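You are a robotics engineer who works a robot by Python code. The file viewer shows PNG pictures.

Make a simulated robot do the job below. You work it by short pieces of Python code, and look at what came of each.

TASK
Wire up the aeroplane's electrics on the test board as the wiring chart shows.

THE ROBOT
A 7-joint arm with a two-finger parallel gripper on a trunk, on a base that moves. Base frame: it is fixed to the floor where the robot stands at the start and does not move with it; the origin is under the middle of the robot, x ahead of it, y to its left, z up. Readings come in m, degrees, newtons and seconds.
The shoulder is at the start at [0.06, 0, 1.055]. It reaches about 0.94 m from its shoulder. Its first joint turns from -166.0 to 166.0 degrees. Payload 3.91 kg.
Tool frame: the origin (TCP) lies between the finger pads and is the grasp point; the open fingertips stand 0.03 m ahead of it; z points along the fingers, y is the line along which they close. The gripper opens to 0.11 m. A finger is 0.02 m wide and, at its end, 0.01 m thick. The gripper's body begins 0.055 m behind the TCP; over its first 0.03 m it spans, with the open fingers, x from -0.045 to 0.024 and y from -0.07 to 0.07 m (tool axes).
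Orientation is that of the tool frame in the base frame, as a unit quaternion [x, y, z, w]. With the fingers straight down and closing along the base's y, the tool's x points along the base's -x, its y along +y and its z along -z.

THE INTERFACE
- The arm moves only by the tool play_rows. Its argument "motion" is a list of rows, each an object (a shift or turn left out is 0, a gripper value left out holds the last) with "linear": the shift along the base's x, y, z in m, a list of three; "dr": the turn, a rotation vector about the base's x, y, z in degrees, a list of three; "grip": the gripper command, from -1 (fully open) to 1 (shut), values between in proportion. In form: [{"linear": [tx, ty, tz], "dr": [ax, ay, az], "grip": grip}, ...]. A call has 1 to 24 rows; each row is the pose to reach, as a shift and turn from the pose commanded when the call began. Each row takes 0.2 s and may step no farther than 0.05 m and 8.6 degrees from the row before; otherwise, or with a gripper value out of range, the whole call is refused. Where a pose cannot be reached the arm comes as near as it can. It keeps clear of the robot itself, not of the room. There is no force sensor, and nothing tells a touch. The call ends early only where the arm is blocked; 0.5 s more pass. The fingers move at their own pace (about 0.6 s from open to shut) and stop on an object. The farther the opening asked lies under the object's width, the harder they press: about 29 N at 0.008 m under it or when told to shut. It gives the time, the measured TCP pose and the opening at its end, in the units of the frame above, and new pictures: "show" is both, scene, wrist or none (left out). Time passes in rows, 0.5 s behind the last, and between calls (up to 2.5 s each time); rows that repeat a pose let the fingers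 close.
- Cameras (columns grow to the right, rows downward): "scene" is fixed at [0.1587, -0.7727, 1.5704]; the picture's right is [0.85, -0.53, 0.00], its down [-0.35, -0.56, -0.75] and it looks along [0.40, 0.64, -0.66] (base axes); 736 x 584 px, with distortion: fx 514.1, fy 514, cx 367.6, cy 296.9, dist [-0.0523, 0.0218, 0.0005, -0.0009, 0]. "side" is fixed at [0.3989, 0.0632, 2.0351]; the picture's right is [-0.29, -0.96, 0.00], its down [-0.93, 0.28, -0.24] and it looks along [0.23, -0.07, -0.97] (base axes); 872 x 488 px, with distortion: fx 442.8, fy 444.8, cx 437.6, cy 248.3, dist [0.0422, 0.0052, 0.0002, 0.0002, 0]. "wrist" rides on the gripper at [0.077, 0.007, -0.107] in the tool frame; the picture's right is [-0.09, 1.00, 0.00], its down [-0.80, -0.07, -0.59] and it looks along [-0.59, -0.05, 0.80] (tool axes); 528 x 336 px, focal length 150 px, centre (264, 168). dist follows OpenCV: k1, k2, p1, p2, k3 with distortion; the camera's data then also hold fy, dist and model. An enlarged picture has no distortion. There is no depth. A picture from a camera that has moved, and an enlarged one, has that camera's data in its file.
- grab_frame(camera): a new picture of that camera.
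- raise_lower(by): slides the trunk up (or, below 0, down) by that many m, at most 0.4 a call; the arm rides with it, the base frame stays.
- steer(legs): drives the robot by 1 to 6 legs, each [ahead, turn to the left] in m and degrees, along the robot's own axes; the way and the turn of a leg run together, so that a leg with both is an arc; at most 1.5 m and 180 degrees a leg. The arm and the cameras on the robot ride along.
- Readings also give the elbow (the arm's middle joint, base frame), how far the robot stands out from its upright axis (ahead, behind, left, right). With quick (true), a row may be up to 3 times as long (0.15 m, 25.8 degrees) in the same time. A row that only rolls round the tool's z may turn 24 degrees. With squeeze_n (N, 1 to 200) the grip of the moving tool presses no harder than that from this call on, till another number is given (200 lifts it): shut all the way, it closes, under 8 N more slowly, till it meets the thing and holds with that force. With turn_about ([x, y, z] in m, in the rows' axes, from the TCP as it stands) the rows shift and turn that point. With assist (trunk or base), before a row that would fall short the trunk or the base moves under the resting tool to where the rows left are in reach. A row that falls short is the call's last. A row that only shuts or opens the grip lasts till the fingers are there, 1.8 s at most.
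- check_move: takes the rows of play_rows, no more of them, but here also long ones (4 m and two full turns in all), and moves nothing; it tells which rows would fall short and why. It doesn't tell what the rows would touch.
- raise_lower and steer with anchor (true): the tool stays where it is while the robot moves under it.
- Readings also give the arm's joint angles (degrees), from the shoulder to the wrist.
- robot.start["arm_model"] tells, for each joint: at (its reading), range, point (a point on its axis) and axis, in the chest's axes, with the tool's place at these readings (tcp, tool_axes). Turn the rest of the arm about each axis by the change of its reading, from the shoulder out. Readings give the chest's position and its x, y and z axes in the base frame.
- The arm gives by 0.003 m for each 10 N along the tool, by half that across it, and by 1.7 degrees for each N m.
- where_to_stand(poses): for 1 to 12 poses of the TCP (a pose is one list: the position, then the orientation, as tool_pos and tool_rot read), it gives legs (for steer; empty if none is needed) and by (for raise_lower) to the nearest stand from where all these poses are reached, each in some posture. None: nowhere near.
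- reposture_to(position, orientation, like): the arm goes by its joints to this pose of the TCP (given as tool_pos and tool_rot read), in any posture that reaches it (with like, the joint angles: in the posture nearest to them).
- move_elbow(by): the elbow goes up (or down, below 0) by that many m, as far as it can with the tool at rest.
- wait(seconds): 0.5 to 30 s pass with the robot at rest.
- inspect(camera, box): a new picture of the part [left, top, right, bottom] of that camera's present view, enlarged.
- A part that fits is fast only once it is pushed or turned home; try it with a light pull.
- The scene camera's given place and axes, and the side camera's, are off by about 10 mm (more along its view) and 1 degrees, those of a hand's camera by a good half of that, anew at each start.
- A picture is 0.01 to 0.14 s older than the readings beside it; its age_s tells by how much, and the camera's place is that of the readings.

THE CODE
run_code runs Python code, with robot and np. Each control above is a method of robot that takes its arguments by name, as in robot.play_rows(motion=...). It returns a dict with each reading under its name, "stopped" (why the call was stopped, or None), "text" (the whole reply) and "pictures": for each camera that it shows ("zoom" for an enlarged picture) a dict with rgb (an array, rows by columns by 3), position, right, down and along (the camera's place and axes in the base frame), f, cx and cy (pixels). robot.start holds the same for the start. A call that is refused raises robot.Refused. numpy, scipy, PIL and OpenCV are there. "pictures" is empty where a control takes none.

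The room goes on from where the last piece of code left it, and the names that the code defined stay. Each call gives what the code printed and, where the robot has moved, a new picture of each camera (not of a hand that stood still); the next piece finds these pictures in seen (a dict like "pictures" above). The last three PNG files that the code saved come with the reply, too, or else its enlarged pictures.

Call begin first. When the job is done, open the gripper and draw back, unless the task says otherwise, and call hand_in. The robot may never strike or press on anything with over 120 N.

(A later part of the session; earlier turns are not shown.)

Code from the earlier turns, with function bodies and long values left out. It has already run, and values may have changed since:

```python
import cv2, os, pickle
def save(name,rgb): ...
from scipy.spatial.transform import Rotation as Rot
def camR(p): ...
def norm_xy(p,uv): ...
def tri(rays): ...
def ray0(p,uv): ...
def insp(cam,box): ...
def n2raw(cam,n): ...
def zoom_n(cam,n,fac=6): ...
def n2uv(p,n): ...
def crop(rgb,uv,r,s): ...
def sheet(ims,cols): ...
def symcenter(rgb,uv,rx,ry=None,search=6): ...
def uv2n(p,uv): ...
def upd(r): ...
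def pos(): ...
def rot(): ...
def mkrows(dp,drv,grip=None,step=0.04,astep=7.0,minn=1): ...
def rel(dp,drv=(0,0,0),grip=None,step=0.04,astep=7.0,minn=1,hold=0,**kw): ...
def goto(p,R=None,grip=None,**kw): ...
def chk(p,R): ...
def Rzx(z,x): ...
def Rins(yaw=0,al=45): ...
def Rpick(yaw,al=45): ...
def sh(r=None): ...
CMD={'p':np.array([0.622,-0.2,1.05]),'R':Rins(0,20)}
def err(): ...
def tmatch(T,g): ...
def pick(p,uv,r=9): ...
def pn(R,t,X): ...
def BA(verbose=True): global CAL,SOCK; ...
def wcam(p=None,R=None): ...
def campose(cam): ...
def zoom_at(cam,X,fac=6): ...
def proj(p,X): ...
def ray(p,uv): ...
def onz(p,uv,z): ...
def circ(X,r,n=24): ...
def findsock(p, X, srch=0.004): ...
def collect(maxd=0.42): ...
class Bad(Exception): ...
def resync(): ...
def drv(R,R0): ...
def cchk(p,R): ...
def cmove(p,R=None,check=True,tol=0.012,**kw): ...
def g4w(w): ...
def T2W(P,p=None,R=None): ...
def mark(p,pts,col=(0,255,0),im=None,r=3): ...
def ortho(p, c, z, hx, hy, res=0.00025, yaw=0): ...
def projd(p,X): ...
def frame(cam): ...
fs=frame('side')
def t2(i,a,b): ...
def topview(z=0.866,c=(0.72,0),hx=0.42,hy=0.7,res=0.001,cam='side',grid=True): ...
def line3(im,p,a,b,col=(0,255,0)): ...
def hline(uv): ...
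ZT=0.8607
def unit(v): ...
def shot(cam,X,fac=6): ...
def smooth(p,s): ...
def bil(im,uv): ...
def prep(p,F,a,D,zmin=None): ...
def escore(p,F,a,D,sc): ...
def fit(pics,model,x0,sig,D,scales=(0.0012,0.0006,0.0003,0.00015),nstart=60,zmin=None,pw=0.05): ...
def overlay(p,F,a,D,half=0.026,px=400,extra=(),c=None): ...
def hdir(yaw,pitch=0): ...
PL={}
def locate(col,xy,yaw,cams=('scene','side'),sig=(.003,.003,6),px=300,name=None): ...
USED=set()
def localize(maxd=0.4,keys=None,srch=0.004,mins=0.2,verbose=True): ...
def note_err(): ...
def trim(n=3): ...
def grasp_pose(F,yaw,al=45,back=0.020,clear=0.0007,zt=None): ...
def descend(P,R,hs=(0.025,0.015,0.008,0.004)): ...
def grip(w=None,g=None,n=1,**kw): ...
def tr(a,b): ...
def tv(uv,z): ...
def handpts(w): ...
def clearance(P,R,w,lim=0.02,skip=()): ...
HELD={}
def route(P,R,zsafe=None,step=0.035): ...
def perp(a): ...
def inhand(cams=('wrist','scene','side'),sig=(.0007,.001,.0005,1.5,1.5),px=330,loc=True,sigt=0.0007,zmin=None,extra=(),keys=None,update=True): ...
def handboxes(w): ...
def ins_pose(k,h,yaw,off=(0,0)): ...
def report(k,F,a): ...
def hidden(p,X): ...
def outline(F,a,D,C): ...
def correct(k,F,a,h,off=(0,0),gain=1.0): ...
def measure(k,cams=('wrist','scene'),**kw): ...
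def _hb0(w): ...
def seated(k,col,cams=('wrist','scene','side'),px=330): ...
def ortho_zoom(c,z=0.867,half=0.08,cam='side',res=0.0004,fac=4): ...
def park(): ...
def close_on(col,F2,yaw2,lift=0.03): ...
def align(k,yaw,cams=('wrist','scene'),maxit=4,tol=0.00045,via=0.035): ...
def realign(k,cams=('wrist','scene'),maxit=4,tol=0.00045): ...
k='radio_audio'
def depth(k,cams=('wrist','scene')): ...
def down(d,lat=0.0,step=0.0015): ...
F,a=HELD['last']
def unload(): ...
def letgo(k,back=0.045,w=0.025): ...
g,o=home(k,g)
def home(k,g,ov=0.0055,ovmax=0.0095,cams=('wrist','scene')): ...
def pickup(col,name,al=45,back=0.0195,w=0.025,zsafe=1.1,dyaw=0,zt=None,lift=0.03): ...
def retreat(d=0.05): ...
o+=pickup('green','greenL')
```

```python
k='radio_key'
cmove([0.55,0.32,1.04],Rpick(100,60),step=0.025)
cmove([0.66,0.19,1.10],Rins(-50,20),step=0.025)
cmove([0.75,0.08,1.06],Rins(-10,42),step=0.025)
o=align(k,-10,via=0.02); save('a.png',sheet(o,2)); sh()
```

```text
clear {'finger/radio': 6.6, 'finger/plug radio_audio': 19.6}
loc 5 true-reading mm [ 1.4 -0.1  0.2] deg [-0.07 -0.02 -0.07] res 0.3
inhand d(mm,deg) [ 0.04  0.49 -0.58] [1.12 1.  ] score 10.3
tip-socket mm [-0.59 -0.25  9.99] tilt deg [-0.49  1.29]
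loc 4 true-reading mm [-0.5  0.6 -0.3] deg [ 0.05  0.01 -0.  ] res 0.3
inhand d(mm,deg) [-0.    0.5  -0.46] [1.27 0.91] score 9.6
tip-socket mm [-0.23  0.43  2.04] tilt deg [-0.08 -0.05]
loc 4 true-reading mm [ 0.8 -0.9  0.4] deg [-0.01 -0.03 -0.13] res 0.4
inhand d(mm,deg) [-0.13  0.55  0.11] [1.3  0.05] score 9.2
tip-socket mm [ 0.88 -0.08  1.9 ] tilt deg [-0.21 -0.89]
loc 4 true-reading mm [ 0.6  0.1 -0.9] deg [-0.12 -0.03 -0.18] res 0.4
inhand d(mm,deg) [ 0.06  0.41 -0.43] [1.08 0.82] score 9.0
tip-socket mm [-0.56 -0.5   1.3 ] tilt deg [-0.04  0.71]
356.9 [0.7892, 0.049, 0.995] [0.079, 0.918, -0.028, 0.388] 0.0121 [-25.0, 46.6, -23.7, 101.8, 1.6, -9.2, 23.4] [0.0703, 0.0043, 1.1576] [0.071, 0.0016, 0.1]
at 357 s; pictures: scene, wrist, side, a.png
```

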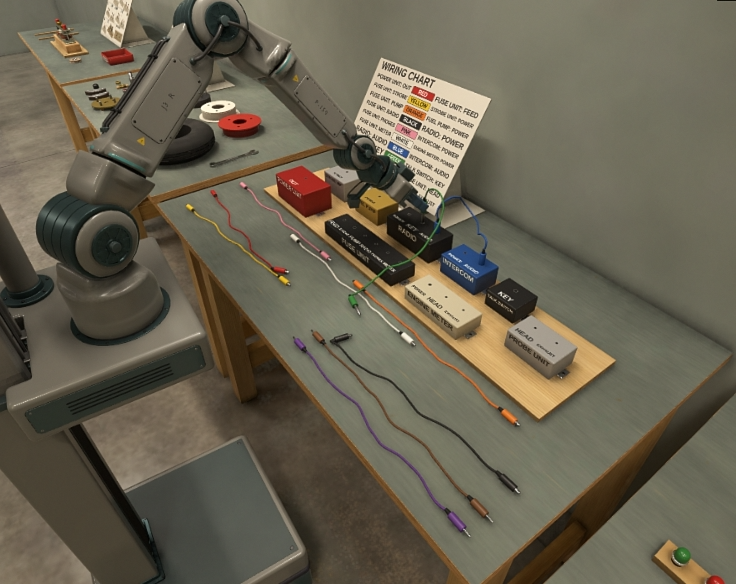

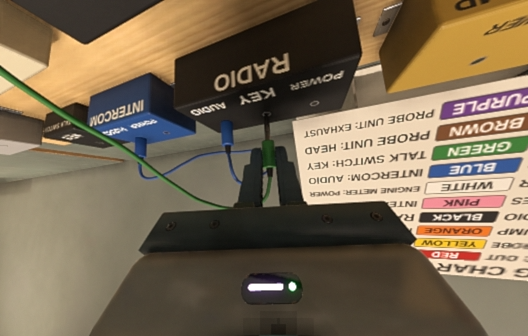

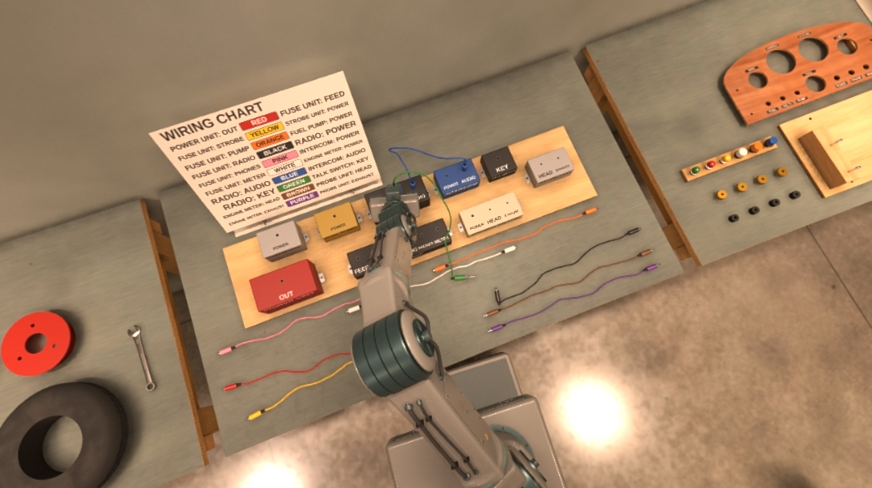

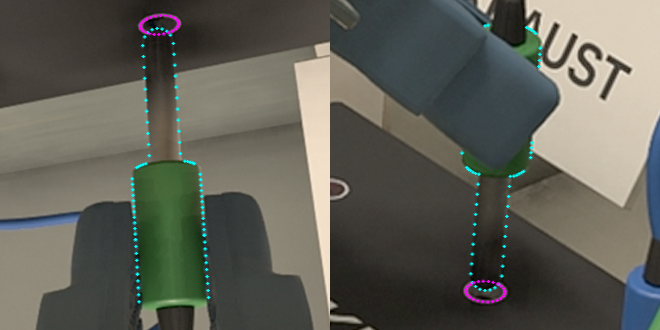

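```python
def correct(k,F,a,h,off=(0,0),gain=1.0):
    T=F+a*HELD['D']['pl']; ax=np.cross(a,[0,0,-1.]); ga=1 if np.linalg.norm(ax)>0.018 else 0.5; dR=Rot.from_rotvec(ax*ga)
    d=SOCK[k]+[off[0],off[1],h]-T
    if np.linalg.norm(d[:2])<0.0013: d[:2]*=0.6
    if abs(d[2])<0.001: d[2]=0
    cmove(CMD['p']+d+dR.apply(HELD['tp']-T)-(HELD['tp']-T),dR*CMD['R'],hold=3,minn=2,step=0.004)
def realign(k,cams=('wrist','scene'),maxit=4,tol=0.0006):
    prior=(HELD['F'].copy(),HELD['a'].copy())
    for i in range(maxit):
        HELD['F'],HELD['a']=prior
        F,a,o=measure(k,cams); T=F+a*HELD['D']['pl']-SOCK[k]
        if np.linalg.norm(T[:2])<tol and T[2]<0.004 and np.linalg.norm(a[:2])<0.02: break
        if np.linalg.norm(T[:2])>0.008: print('far off'); break
        if i<maxit-1: correct(k,F,a,0.002)
    HELD['last']=(F,a); return o
def insert(k,cams=('wrist','scene'),auto=True):
    F,a=HELD['last']; D=HELD['D']; T=F+a*D['pl']-SOCK[k]; ent=min(0.006,D['pl']-0.004)
    cmove(CMD['p']+np.r_[-0.5*T[:2],-(T[2]+ent)],step=0.001,hold=3); g,o=depth(k,cams)
    got=D['pl']-g; print('  entered mm',round(got*1000,1),'of',ent*1000)
    if got<0.0028: print('NOT ENTERED'); return g,o
    g,o=home(k,g,cams=cams)
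    if g<0.0001 and auto: o+=letgo(k)
    return g,o
g,o=insert(k); save('a.png',sheet(o,4))
```

```text
loc 3 true-reading mm [0.2 0.1 0. ] deg [-0.17 -0.02 -0.18] res 0.2
inhand d(mm,deg) [-0.    0.07 -0.13] [0.02 0.25] score 8.3
  shoulder above face mm 24.9 lateral [-0.4 -0.3] err [-0.1 -0.7  0.5]
  entered mm 5.1 of 6.0
loc 5 true-reading mm [0.2 0.8 0.1] deg [-0.02  0.07 -0.02] res 1.1
inhand d(mm,deg) [-0.1   0.27  0.31] [0.16 0.06] score 4.6
  shoulder above face mm -0.61 lateral [ 0.6 -0. ] err [-1.1 -1.1  5.7]
SEATED radio_key green shoulder above face mm -0.48 xy [ 0.1 -0.2] tilt [-0.4  0.4] score 11.8
at 369 s; pictures: scene, wrist, side, a.png
```

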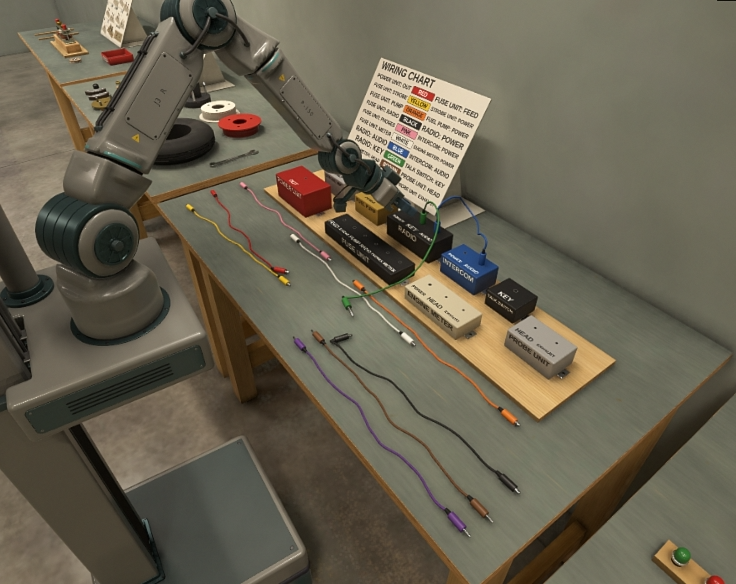

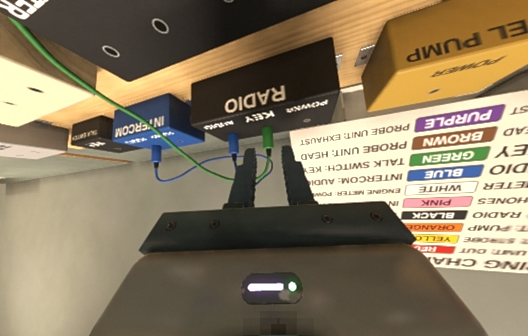

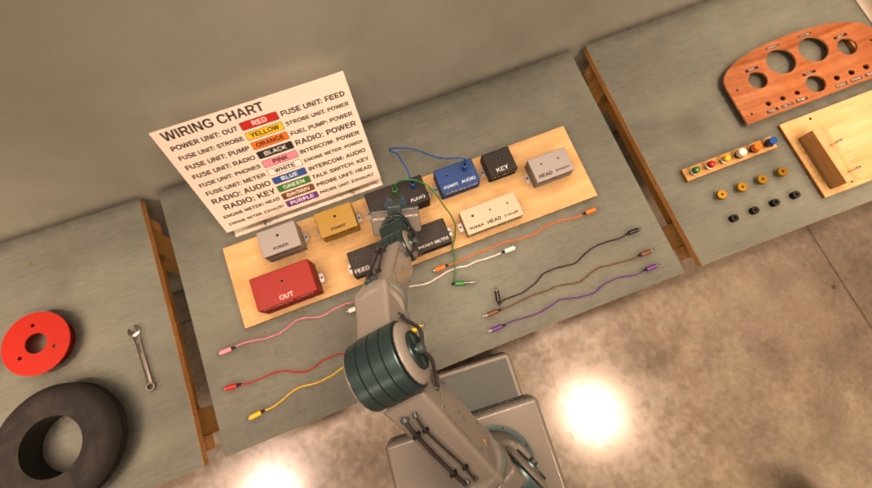

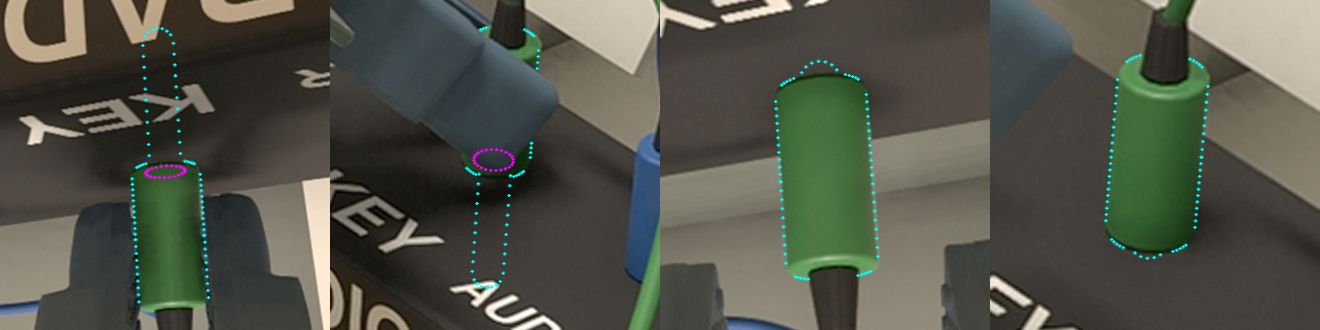

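```python
retreat(); park()
def colat(xy):
    im,_=ortho(shot('side',[xy[0],xy[1],0.867],6),xy,0.867,0.005,0.005,0.0005); return np.median(im.reshape(-1,3),0)
REF={c:colat(xy) for c,xy in dict(red=(0.462,0.572),yellow=(0.38,0.53),orange=(0.631,-0.455),black=(0.545,-0.543),pink=(0.553,0.572),white=(0.56,0.238),brown=(0.446,-0.108),purple=(0.406,-0.107)).items()}
REF['green']=np.array([80,120,50.]); print(REF)
def lab(im): return cv2.cvtColor(np.asarray(im,np.uint8).reshape(-1,1,3),cv2.COLOR_RGB2LAB).reshape(np.shape(im)).astype(float)
def findplug(col,xy,half=0.06,name=None,cams=('scene','side')):
    res=0.0005; p=shot('side',[xy[0],xy[1],0.867],4); im,P=ortho(p,xy,0.867,half,half,res)
    d=(lab(im)-lab(REF[col]))*[0.35 if col not in('black','white') else 0.7,1,1]; m=(np.linalg.norm(d,axis=2)<20).astype(np.uint8)
    m=cv2.morphologyEx(m,cv2.MORPH_CLOSE,np.ones((5,5),np.uint8)); m=cv2.morphologyEx(m,cv2.MORPH_OPEN,cv2.getStructuringElement(cv2.MORPH_ELLIPSE,(18,18)))
    n,L=cv2.connectedComponents(m); c=[(np.linalg.norm(P[L==i][:,:2].mean(0)-xy),i) for i in range(1,n) if 700<(L==i).sum()<2600]
    if not c: save('a.png',np.hstack([im,np.repeat(m[...,None]*255,3,2)])); raise Bad('no blob')
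    Q=P[L==min(c)[1]]; c0=Q.mean(0); v=np.linalg.svd((Q-c0)[:,:2],full_matrices=False)[2][0]; v=np.r_[v,0]
    br=[bil(im.astype(float),np.array([[im.shape[1]//2+(xy[1]-X[1])/res,im.shape[0]//2+(xy[0]-X[0])/res] for X in c0+s*v*np.linspace(0.017,0.021,4)[:,None]])).mean() for s in(1,-1)]
    if br[1]>br[0]: v=-v
    F=c0+0.0141*v
    return locate(col,F,np.degrees(np.arctan2(v[1],v[0])),cams=cams,sig=(.0015,.0015,4),name=name or col,px=330)[2]
o=findplug('green',(0.54,-0.04)); save('a.png',sheet(o+[ortho_zoom((0.56,-0.03))],3))
```

```text
{'red': array([234.,  57.,  43.]), 'yellow': array([255., 203.,  42.]), 'orange': array([255., 133.,  39.]), 'black': array([72., 58., 48.]), 'pink': array([255., 154., 152.]), 'white': array([255., 251., 213.]), 'brown': array([157.,  90.,  51.]), 'purple': array([138.,  74., 133.]), 'green': array([ 80., 120.,  50.])}
green [ 0.5406 -0.0656  0.8677] -101.7 12.3
at 375 s; pictures: scene, wrist, side, a.png
```

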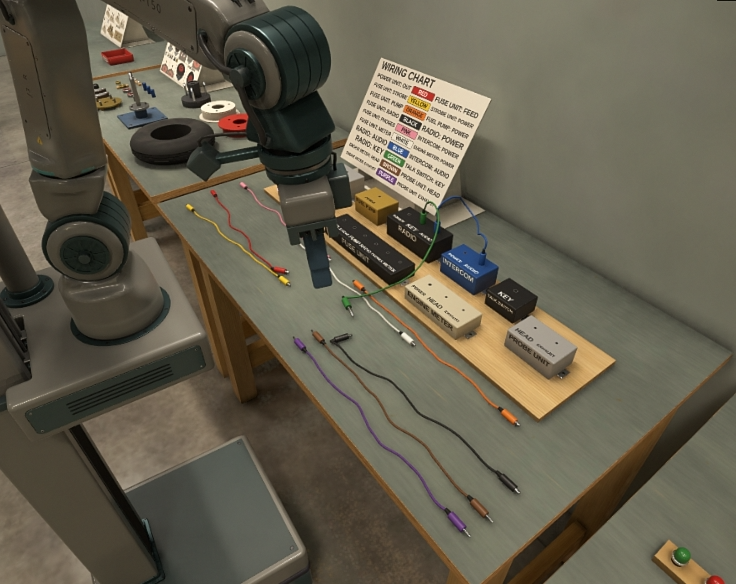

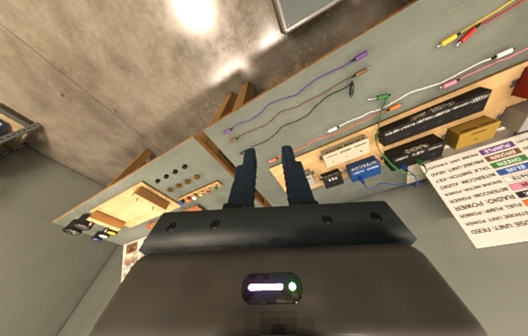

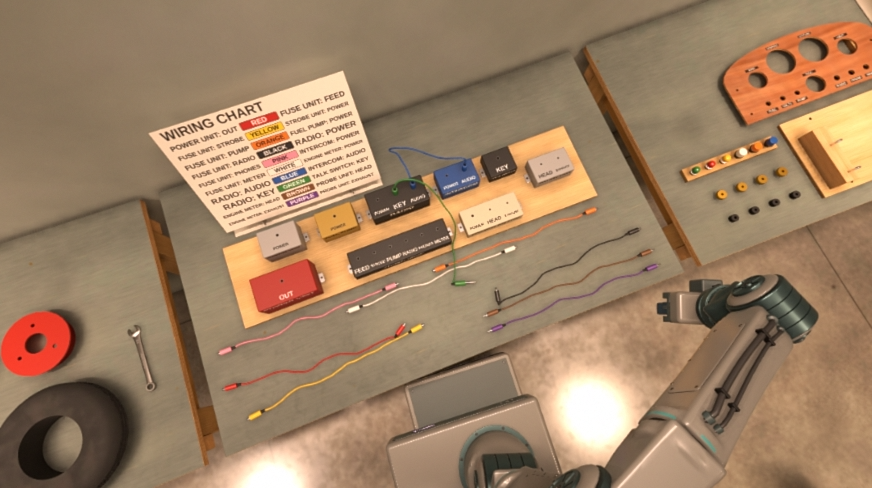

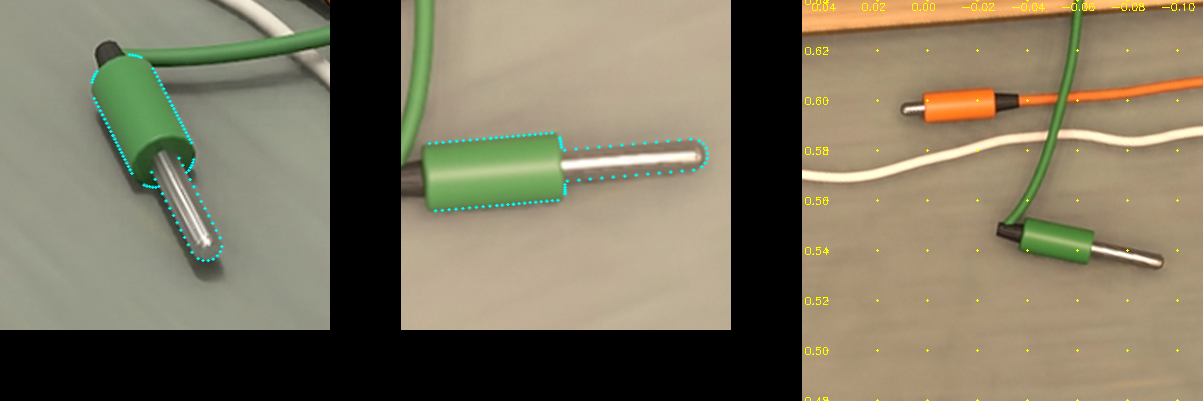

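```python
o=pickup('green','green',back=0.0175,w=0.022); sh()
cmove([0.58,-0.05,1.05],Rpick(-100,60),step=0.025)
cmove([0.70,-0.10,1.18],Rins(20,20),step=0.025)
cmove([0.88,-0.17,1.16],Rins(-5,45),step=0.025); sh()
save('a.png',sheet(o,3)); save('b.png',shot('scene',[0.85,-0.1,1.0],3)['rgb'])
```

```text
clear {'finger/table': 0.7}
green [ 0.5425 -0.0647  0.8677] -101.8 6.0
wrist-fixed [1.9 0.9 0. ]
(array([1.7, 0.3, 0. ]), array([0.05, 0.09, 0.1 ]))
width 0.0125 (array([ 0.7, -0.6,  0. ]), array([0.05, 0.09, 0.1 ]))
loc 3 true-reading mm [-1.1 -0.2  0.4] deg [ 0.01 -0.   -0.06] res 0.2
inhand d(mm,deg) [-0.96 -0.51  0.13] [-0.3   0.05] score 10.5
389.7 [0.5478, -0.035, 0.919] [-0.584, 0.716, -0.241, -0.297] 0.0125 [-26.4, 49.8, -16.5, 112.7, -38.7, 47.1, -31.3] [0.0709, 0.0044, 1.1591] [0.071, 0.0016, 0.1]
396.1 [0.8789, -0.1701, 1.1604] [0.039, 0.923, -0.017, 0.381] 0.0125 [9.7, 44.1, -9.5, 69.1, 30.8, 25.3, -31.8] [0.0701, 0.003, 1.1594] [0.071, 0.0016, 0.1]
at 396 s; pictures: scene, wrist, side, a.png, b.png
```

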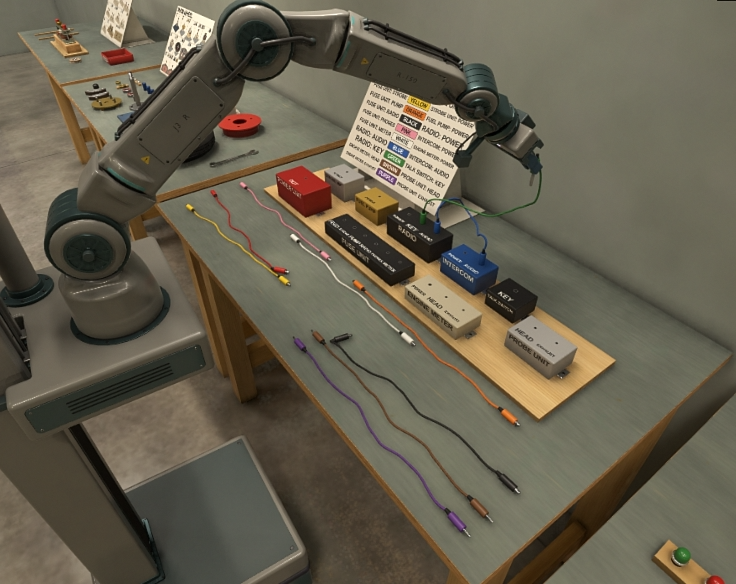

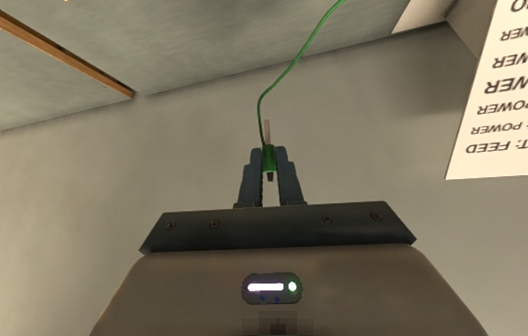

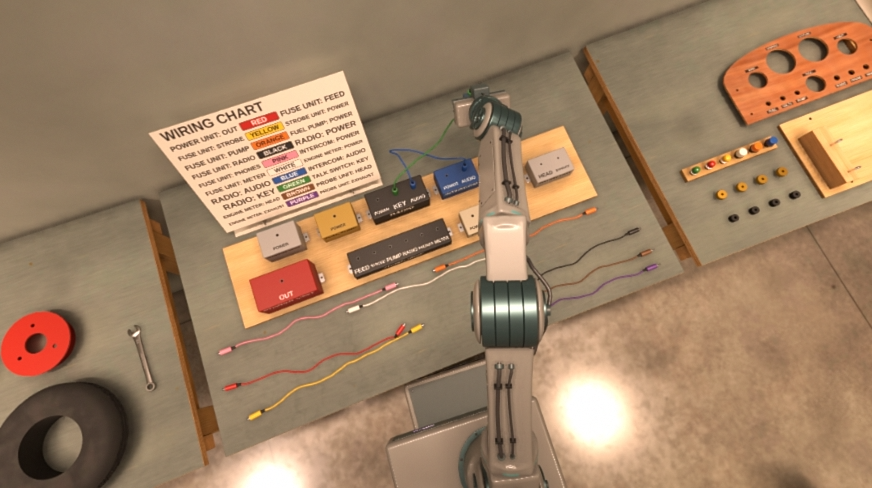

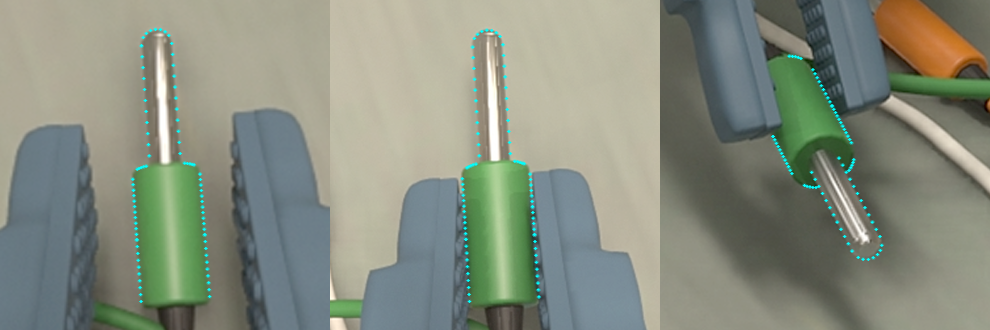

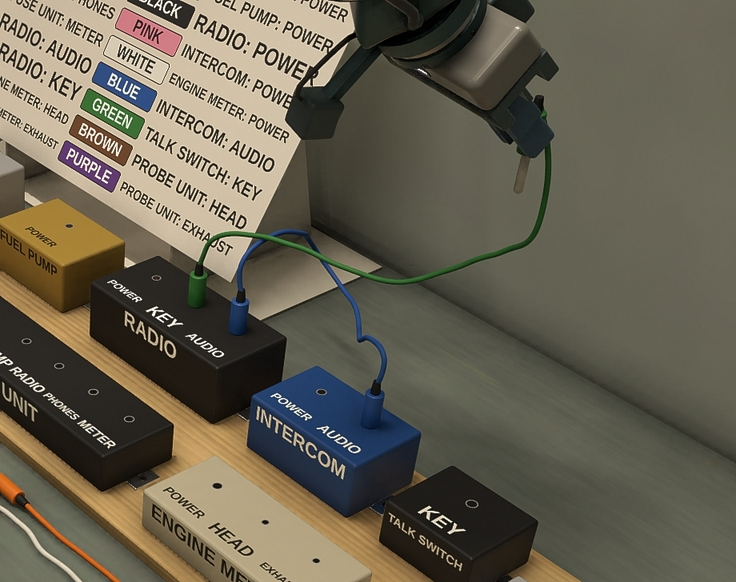

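```python
k='talk_key'
cmove([0.92,-0.22,1.07],Rins(-10,45),step=0.02)
cmove([0.90,-0.24,1.005],Rins(-10,45),step=0.015,hold=2)
o=align(k,-10,via=0.016); save('a.png',sheet(o,2)); sh()
save('b.png',shot('scene',[0.85,-0.1,1.0],3)['rgb'])
```

```text
clear {'finger/talk': 2.9}
loc 4 true-reading mm [ 0.   1.  -0.2] deg [-0.09  0.03 -0.03] res 0.3
inhand d(mm,deg) [-0.11  0.01 -0.18] [0.77 0.  ] score 7.6
tip-socket mm [-0.25  0.64  9.16] tilt deg [-0.9  -0.01]
loc 3 true-reading mm [ 0.3  0.1 -0.6] deg [-0.    0.01  0.03] res 0.2
inhand d(mm,deg) [-0.02  0.   -0.17] [ 0.7  -0.03] score 7.6
tip-socket mm [0.74 1.17 1.79] tilt deg [-0.19  0.13]
loc 3 true-reading mm [ 0.5 -0.1 -0.9] deg [-0.02  0.02  0.02] res 0.3
inhand d(mm,deg) [-0.2   0.07 -0.13] [ 0.84 -0.19] score 7.5
tip-socket mm [0.35 0.35 1.56] tilt deg [-0.37 -0.02]
loc 3 true-reading mm [ 0.2  0.2 -0.7] deg [-0.07  0.03 -0.13] res 0.3
inhand d(mm,deg) [-0.07 -0.01 -0.17] [ 0.8  -0.05] score 7.8
tip-socket mm [-0.67 -0.32  2.5 ] tilt deg [ 0.18 -0.17]
407.1 [0.8107, -0.2439, 0.9766] [0.079, 0.918, -0.034, 0.387] 0.0125 [35.7, 54.4, 20.0, 86.9, 27.0, -4.2, -48.0] [0.0702, 0.0031, 1.1594] [0.071, 0.0016, 0.1]
at 407 s; pictures: scene, wrist, side, a.png, b.png
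```

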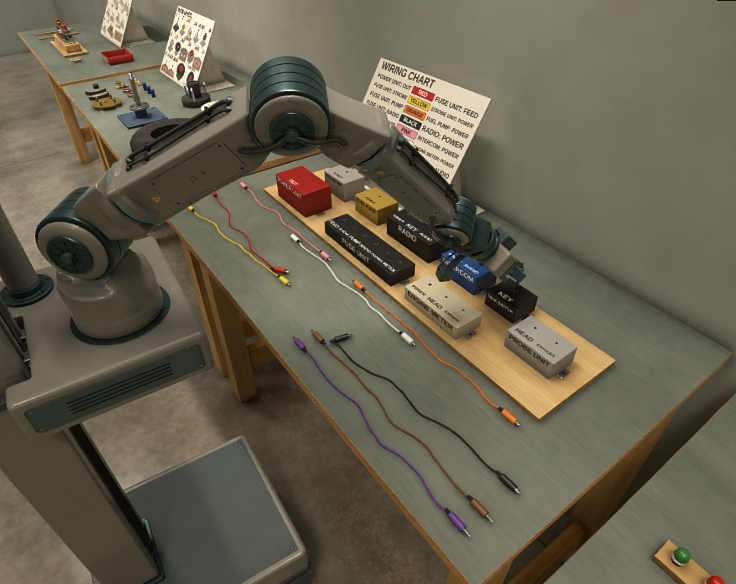

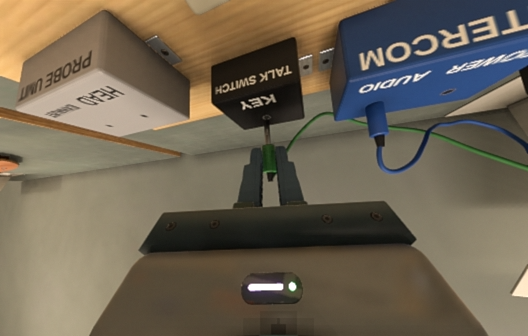

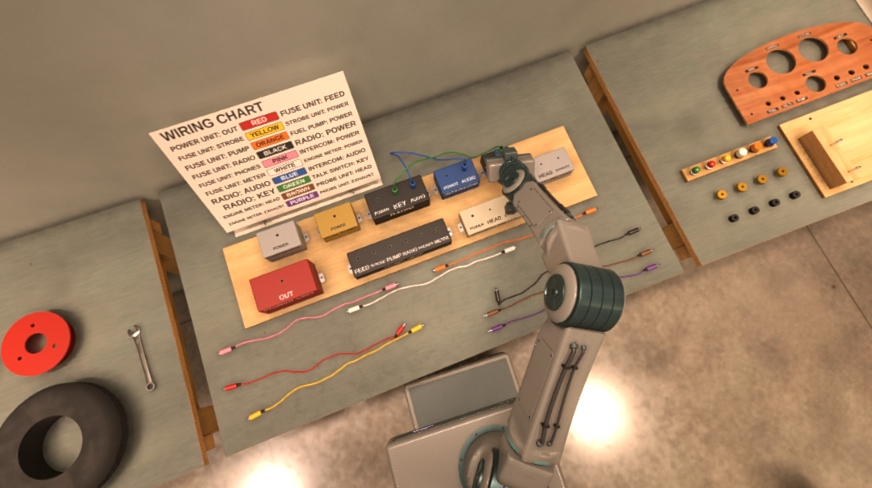

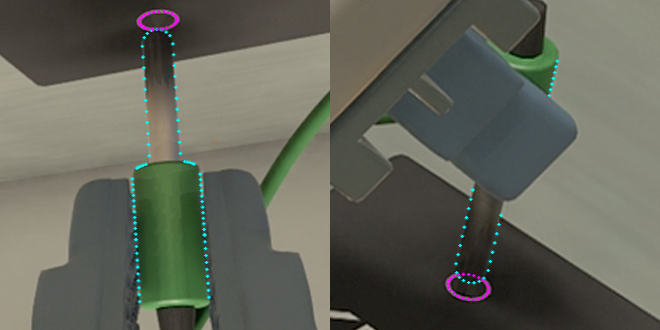

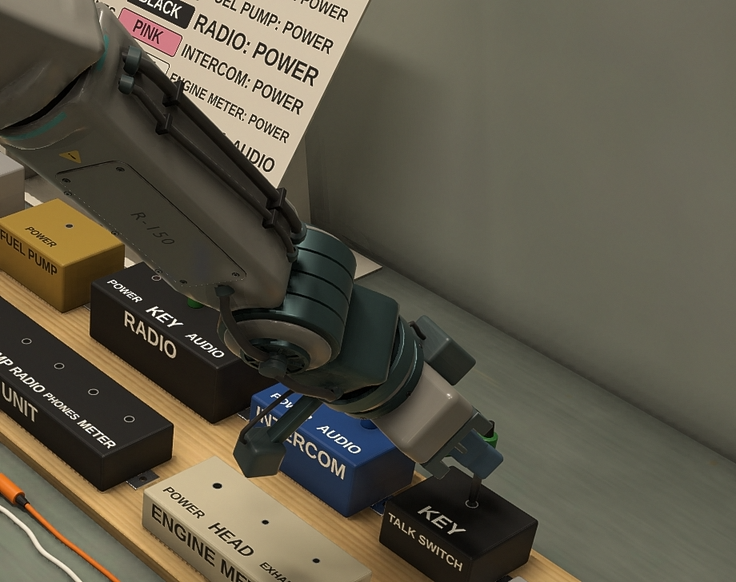

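```python
g,o=insert(k); save('a.png',sheet(o,4))
```

```text
loc 3 true-reading mm [ 0.2  0.9 -0.4] deg [-0.09  0.04 -0.12] res 0.4
inhand d(mm,deg) [-0.12  0.07 -0.04] [-0.11  0.06] score 6.7
  shoulder above face mm 24.03 lateral [0.  0.1] err [0.8 1.  0.1]
  entered mm 6.0 of 6.0
loc 3 true-reading mm [-0.  -0.6 -0.3] deg [-0.04  0.03 -0.02] res 0.3
inhand d(mm,deg) [-0.04 -0.1  -0.  ] [-0.07  0.06] score 4.2
  shoulder above face mm -0.27 lateral [-0.   0.1] err [-0.6  3.   5.3]
SEATED talk_key green shoulder above face mm -0.67 xy [-0.07  0.1 ] tilt [ 0.  -0.5] score 13.3
at 419 s; pictures: scene, wrist, side, a.png
```

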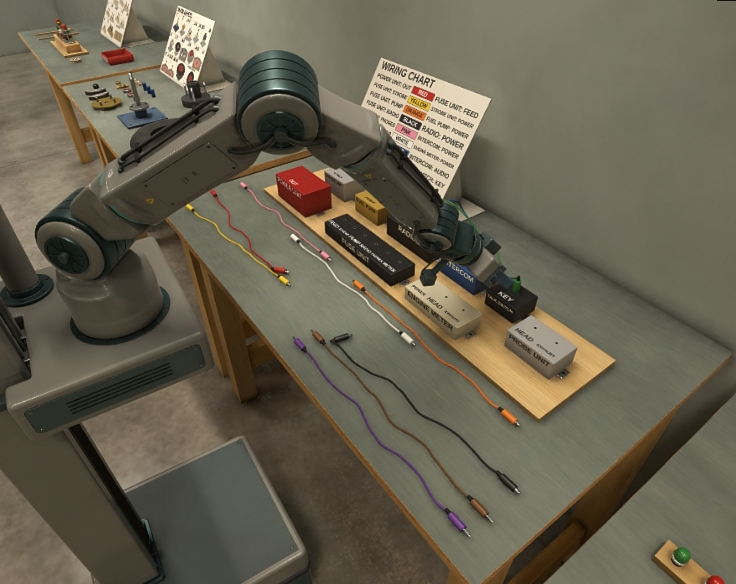

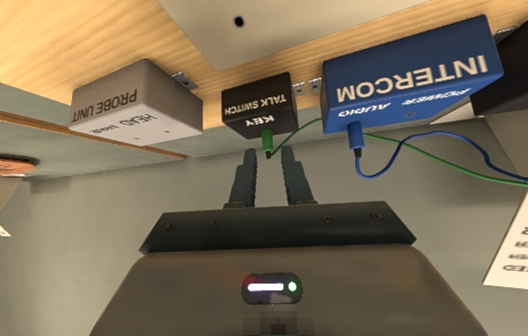

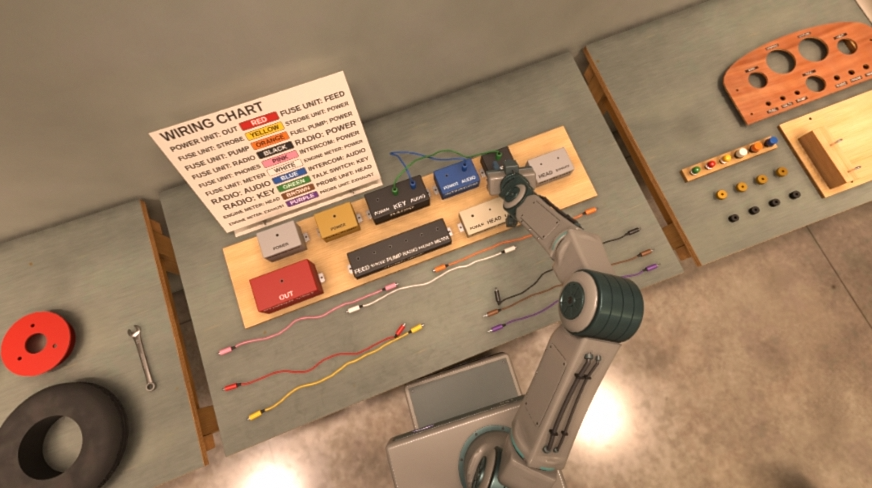

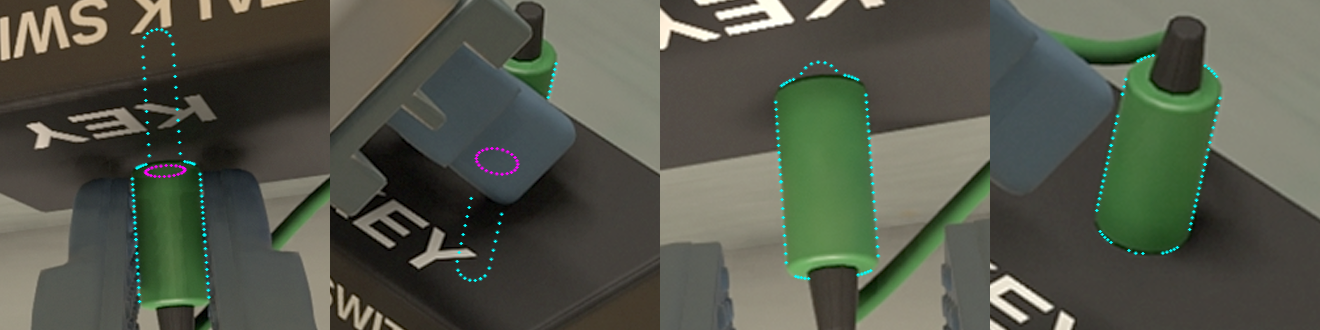

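```python
retreat(); park()
o=findplug('pink',(0.553,0.572),name='pinkL')
F,yaw=PL['pinkL']
for dy in [0,-8,-15]:
    print(dy,clearance(*grasp_pose(F,yaw+dy),0.025))
save('a.png',sheet(o,2)); save('top.png',topview()[150:,:])
```

```text
pink [0.5513 0.5815 0.8667] 94.6 15.2
0 {'finger/table': 0.7, 'body/power': 2.1}
-8 {'finger/table': 0.7, 'body/power': 8.9}
-15 {'finger/table': 0.7, 'body/power': 18.2}
at 424 s; pictures: scene, wrist, side, a.png, top.png
```

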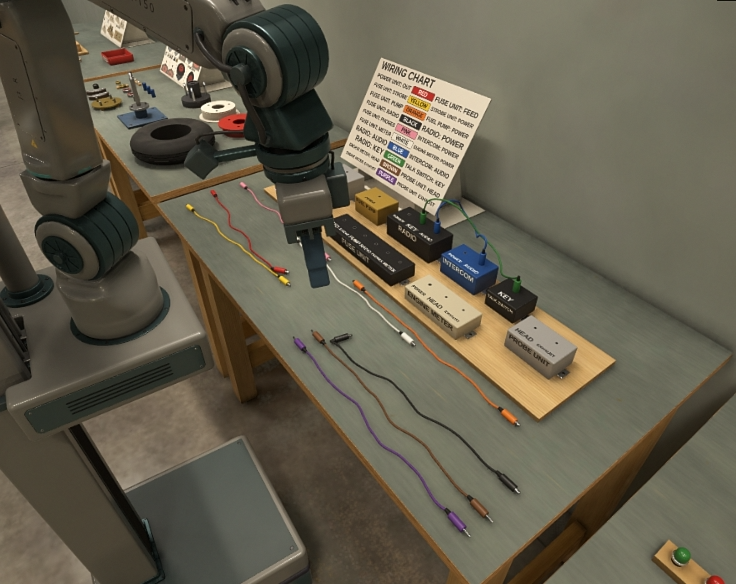

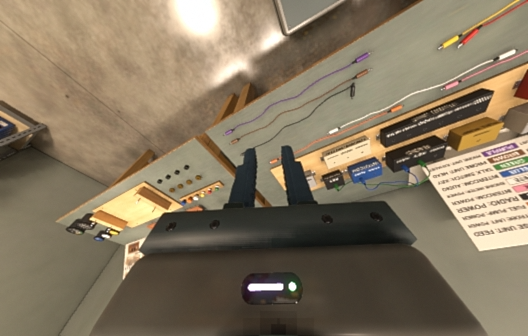

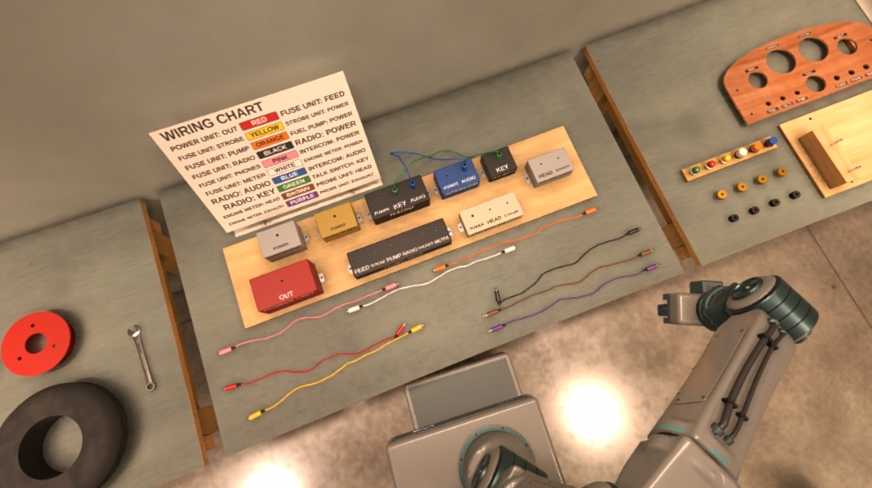

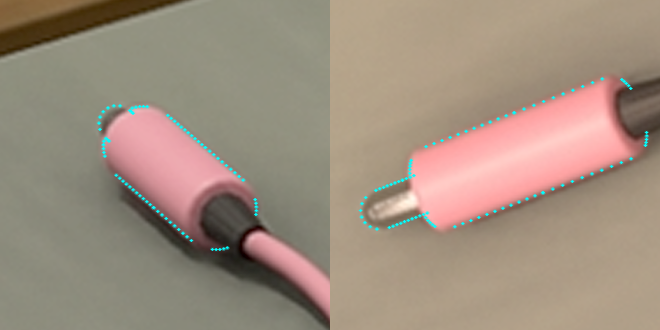

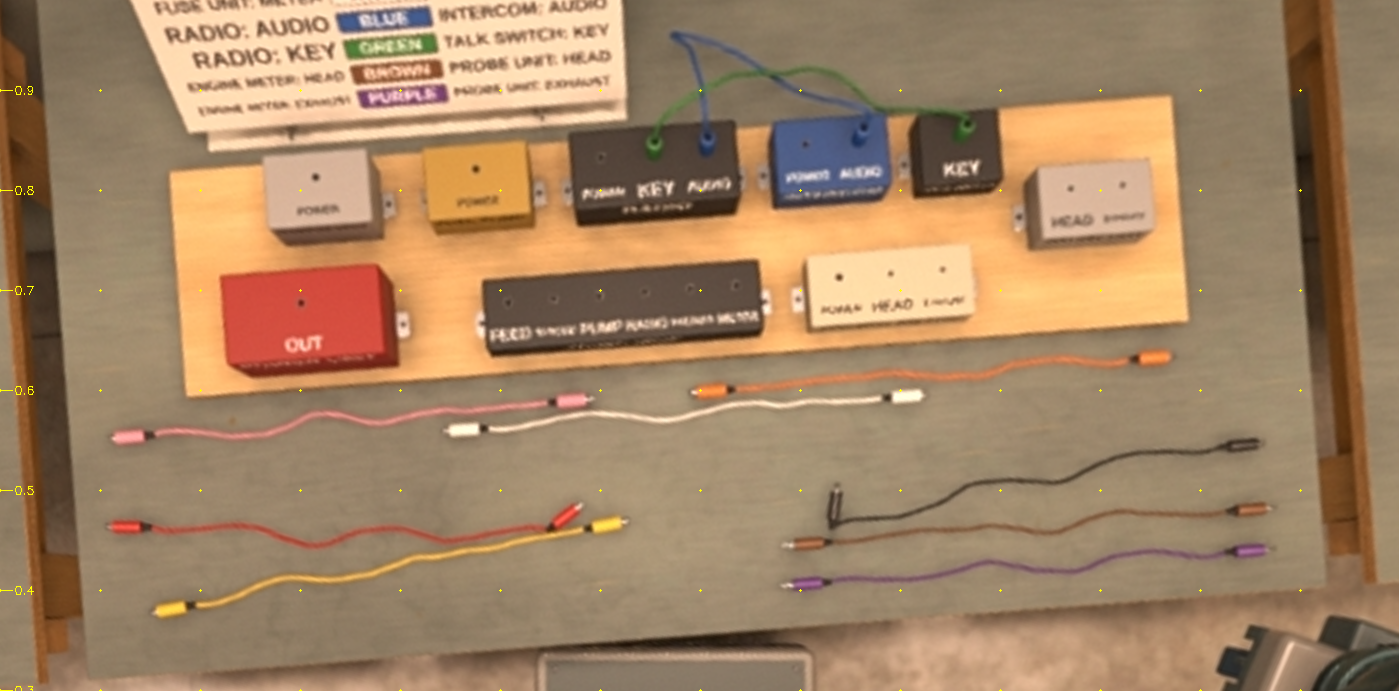

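```python
o=pickup('pink','pinkL',dyaw=-14)
cmove([0.545,0.49,1.05],Rpick(84,42),step=0.025)
cmove([0.56,0.38,1.18],Rpick(88,36),step=0.025)
cmove([0.575,0.26,1.28],Rpick(90,32),step=0.02)
cmove([0.58,0.19,1.38],Rpick(90,30),step=0.015)
cmove([0.545,-0.13,1.38],step=0.015)
cmove([0.545,-0.13,1.345],step=0.01); upd(robot.wait(seconds=8)); sh()
pa=shot('scene',[0.545,-0.17,0.9],5); save('a.png',sheet(o,3)); save('b.png',pa['rgb'])
```

```text
clear {'finger/table': 0.7, 'body/power': 11.6}
pink [0.5502 0.5833 0.8667] 94.8 6.5
wrist-fixed [-1.2  1.9  0. ]
(array([-0.1,  1.5,  0. ]), array([-0.26, -0.27,  0.16]))
width 0.0109 (array([-0.2,  1.2,  0.3]), array([-0.  ,  0.22,  0.18]))
inhand d(mm,deg) [ 0.15  2.32 -0.13] [0.19 0.66] score 5.2
463.3 [0.5442, -0.1312, 1.3449] [0.612, 0.613, 0.355, -0.352] 0.0109 [80.9, 35.6, 69.2, 84.2, 25.5, 95.7, 78.1] [0.0689, 0.0035, 1.1597] [0.071, 0.0016, 0.1]
at 463 s; pictures: scene, wrist, side, a.png, b.png
```

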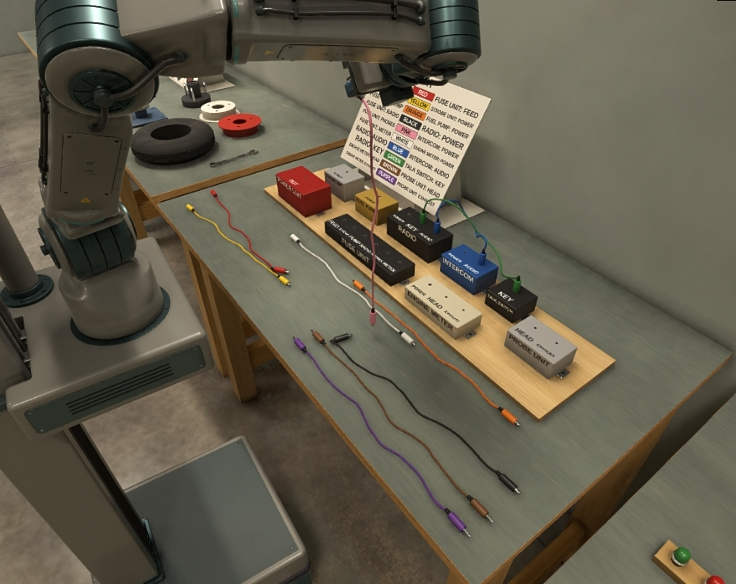

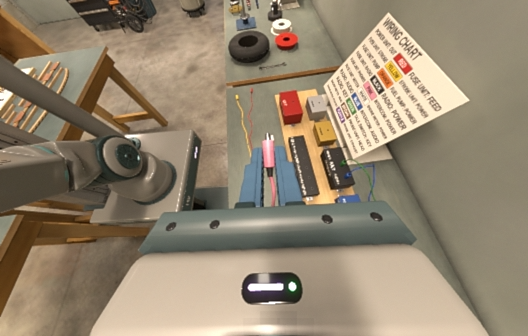

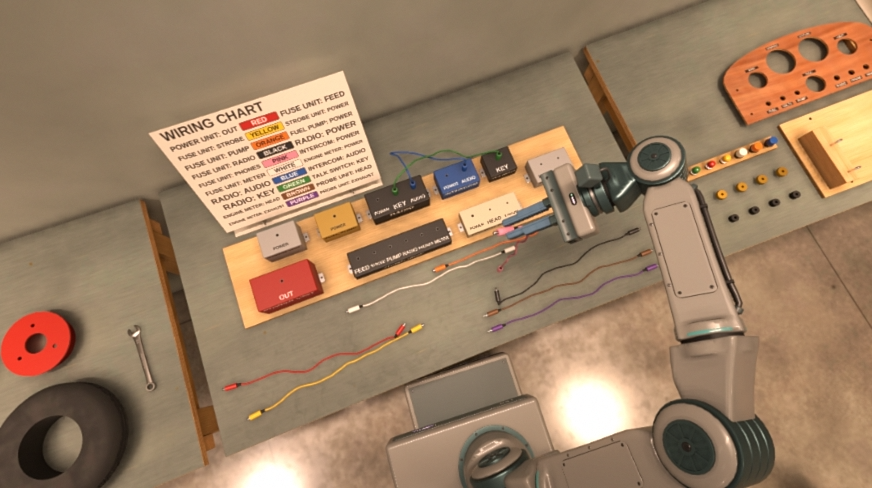

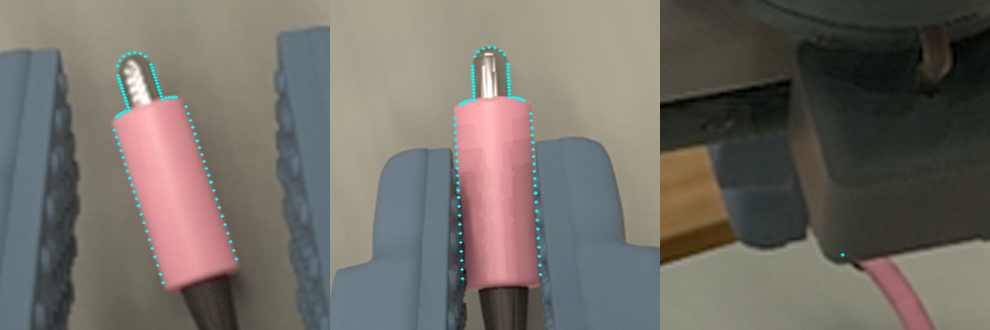

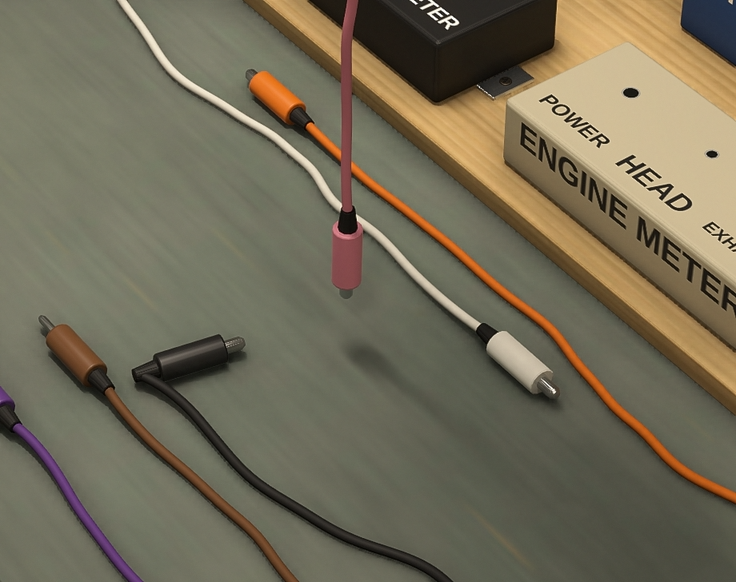

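```python
X,e=tri([ray(pa,(346,298)),ray(fs,(500,271))]); print(X,e,X-pos())
def laydown(X,target,dirv,R1=None,steps=((0.01,0.004),(0.06,0.012),(0.13,0.05),(0.19,0.11))):
    """X hanging tip; put it at target, then lean along dirv; steps = (distance, drop below touch height)"""
    B=CMD['p']+np.r_[np.array(target)-X[:2],ZT-X[2]]; dv=np.r_[unit(dirv),0]
    cmove(B+[0,0,0.012],step=0.006,hold=6)
    for i,(d,h) in enumerate(steps): cmove(B+d*dv-[0,0,h],R1 if i>1 else None,step=0.006 if i==0 else 0.015)
laydown(X,(0.538,-0.165),(0.05,1))
sh(); save('b.png',shot('scene',[0.545,-0.12,0.9],5)['rgb'])
```

```text
[ 0.5414 -0.1594  0.8893] [0.00021841832900705804, 0.0002184183290070449] [-0.0028 -0.0282 -0.4556]
471.0 [0.5509, 0.0533, 1.2077] [0.612, 0.612, 0.357, -0.352] 0.0109 [70.2, 35.5, 70.2, 113.5, 31.3, 60.5, 69.6] [0.0689, 0.0035, 1.1595] [0.071, 0.0016, 0.1]
at 471 s; pictures: scene, wrist, side, b.png
```

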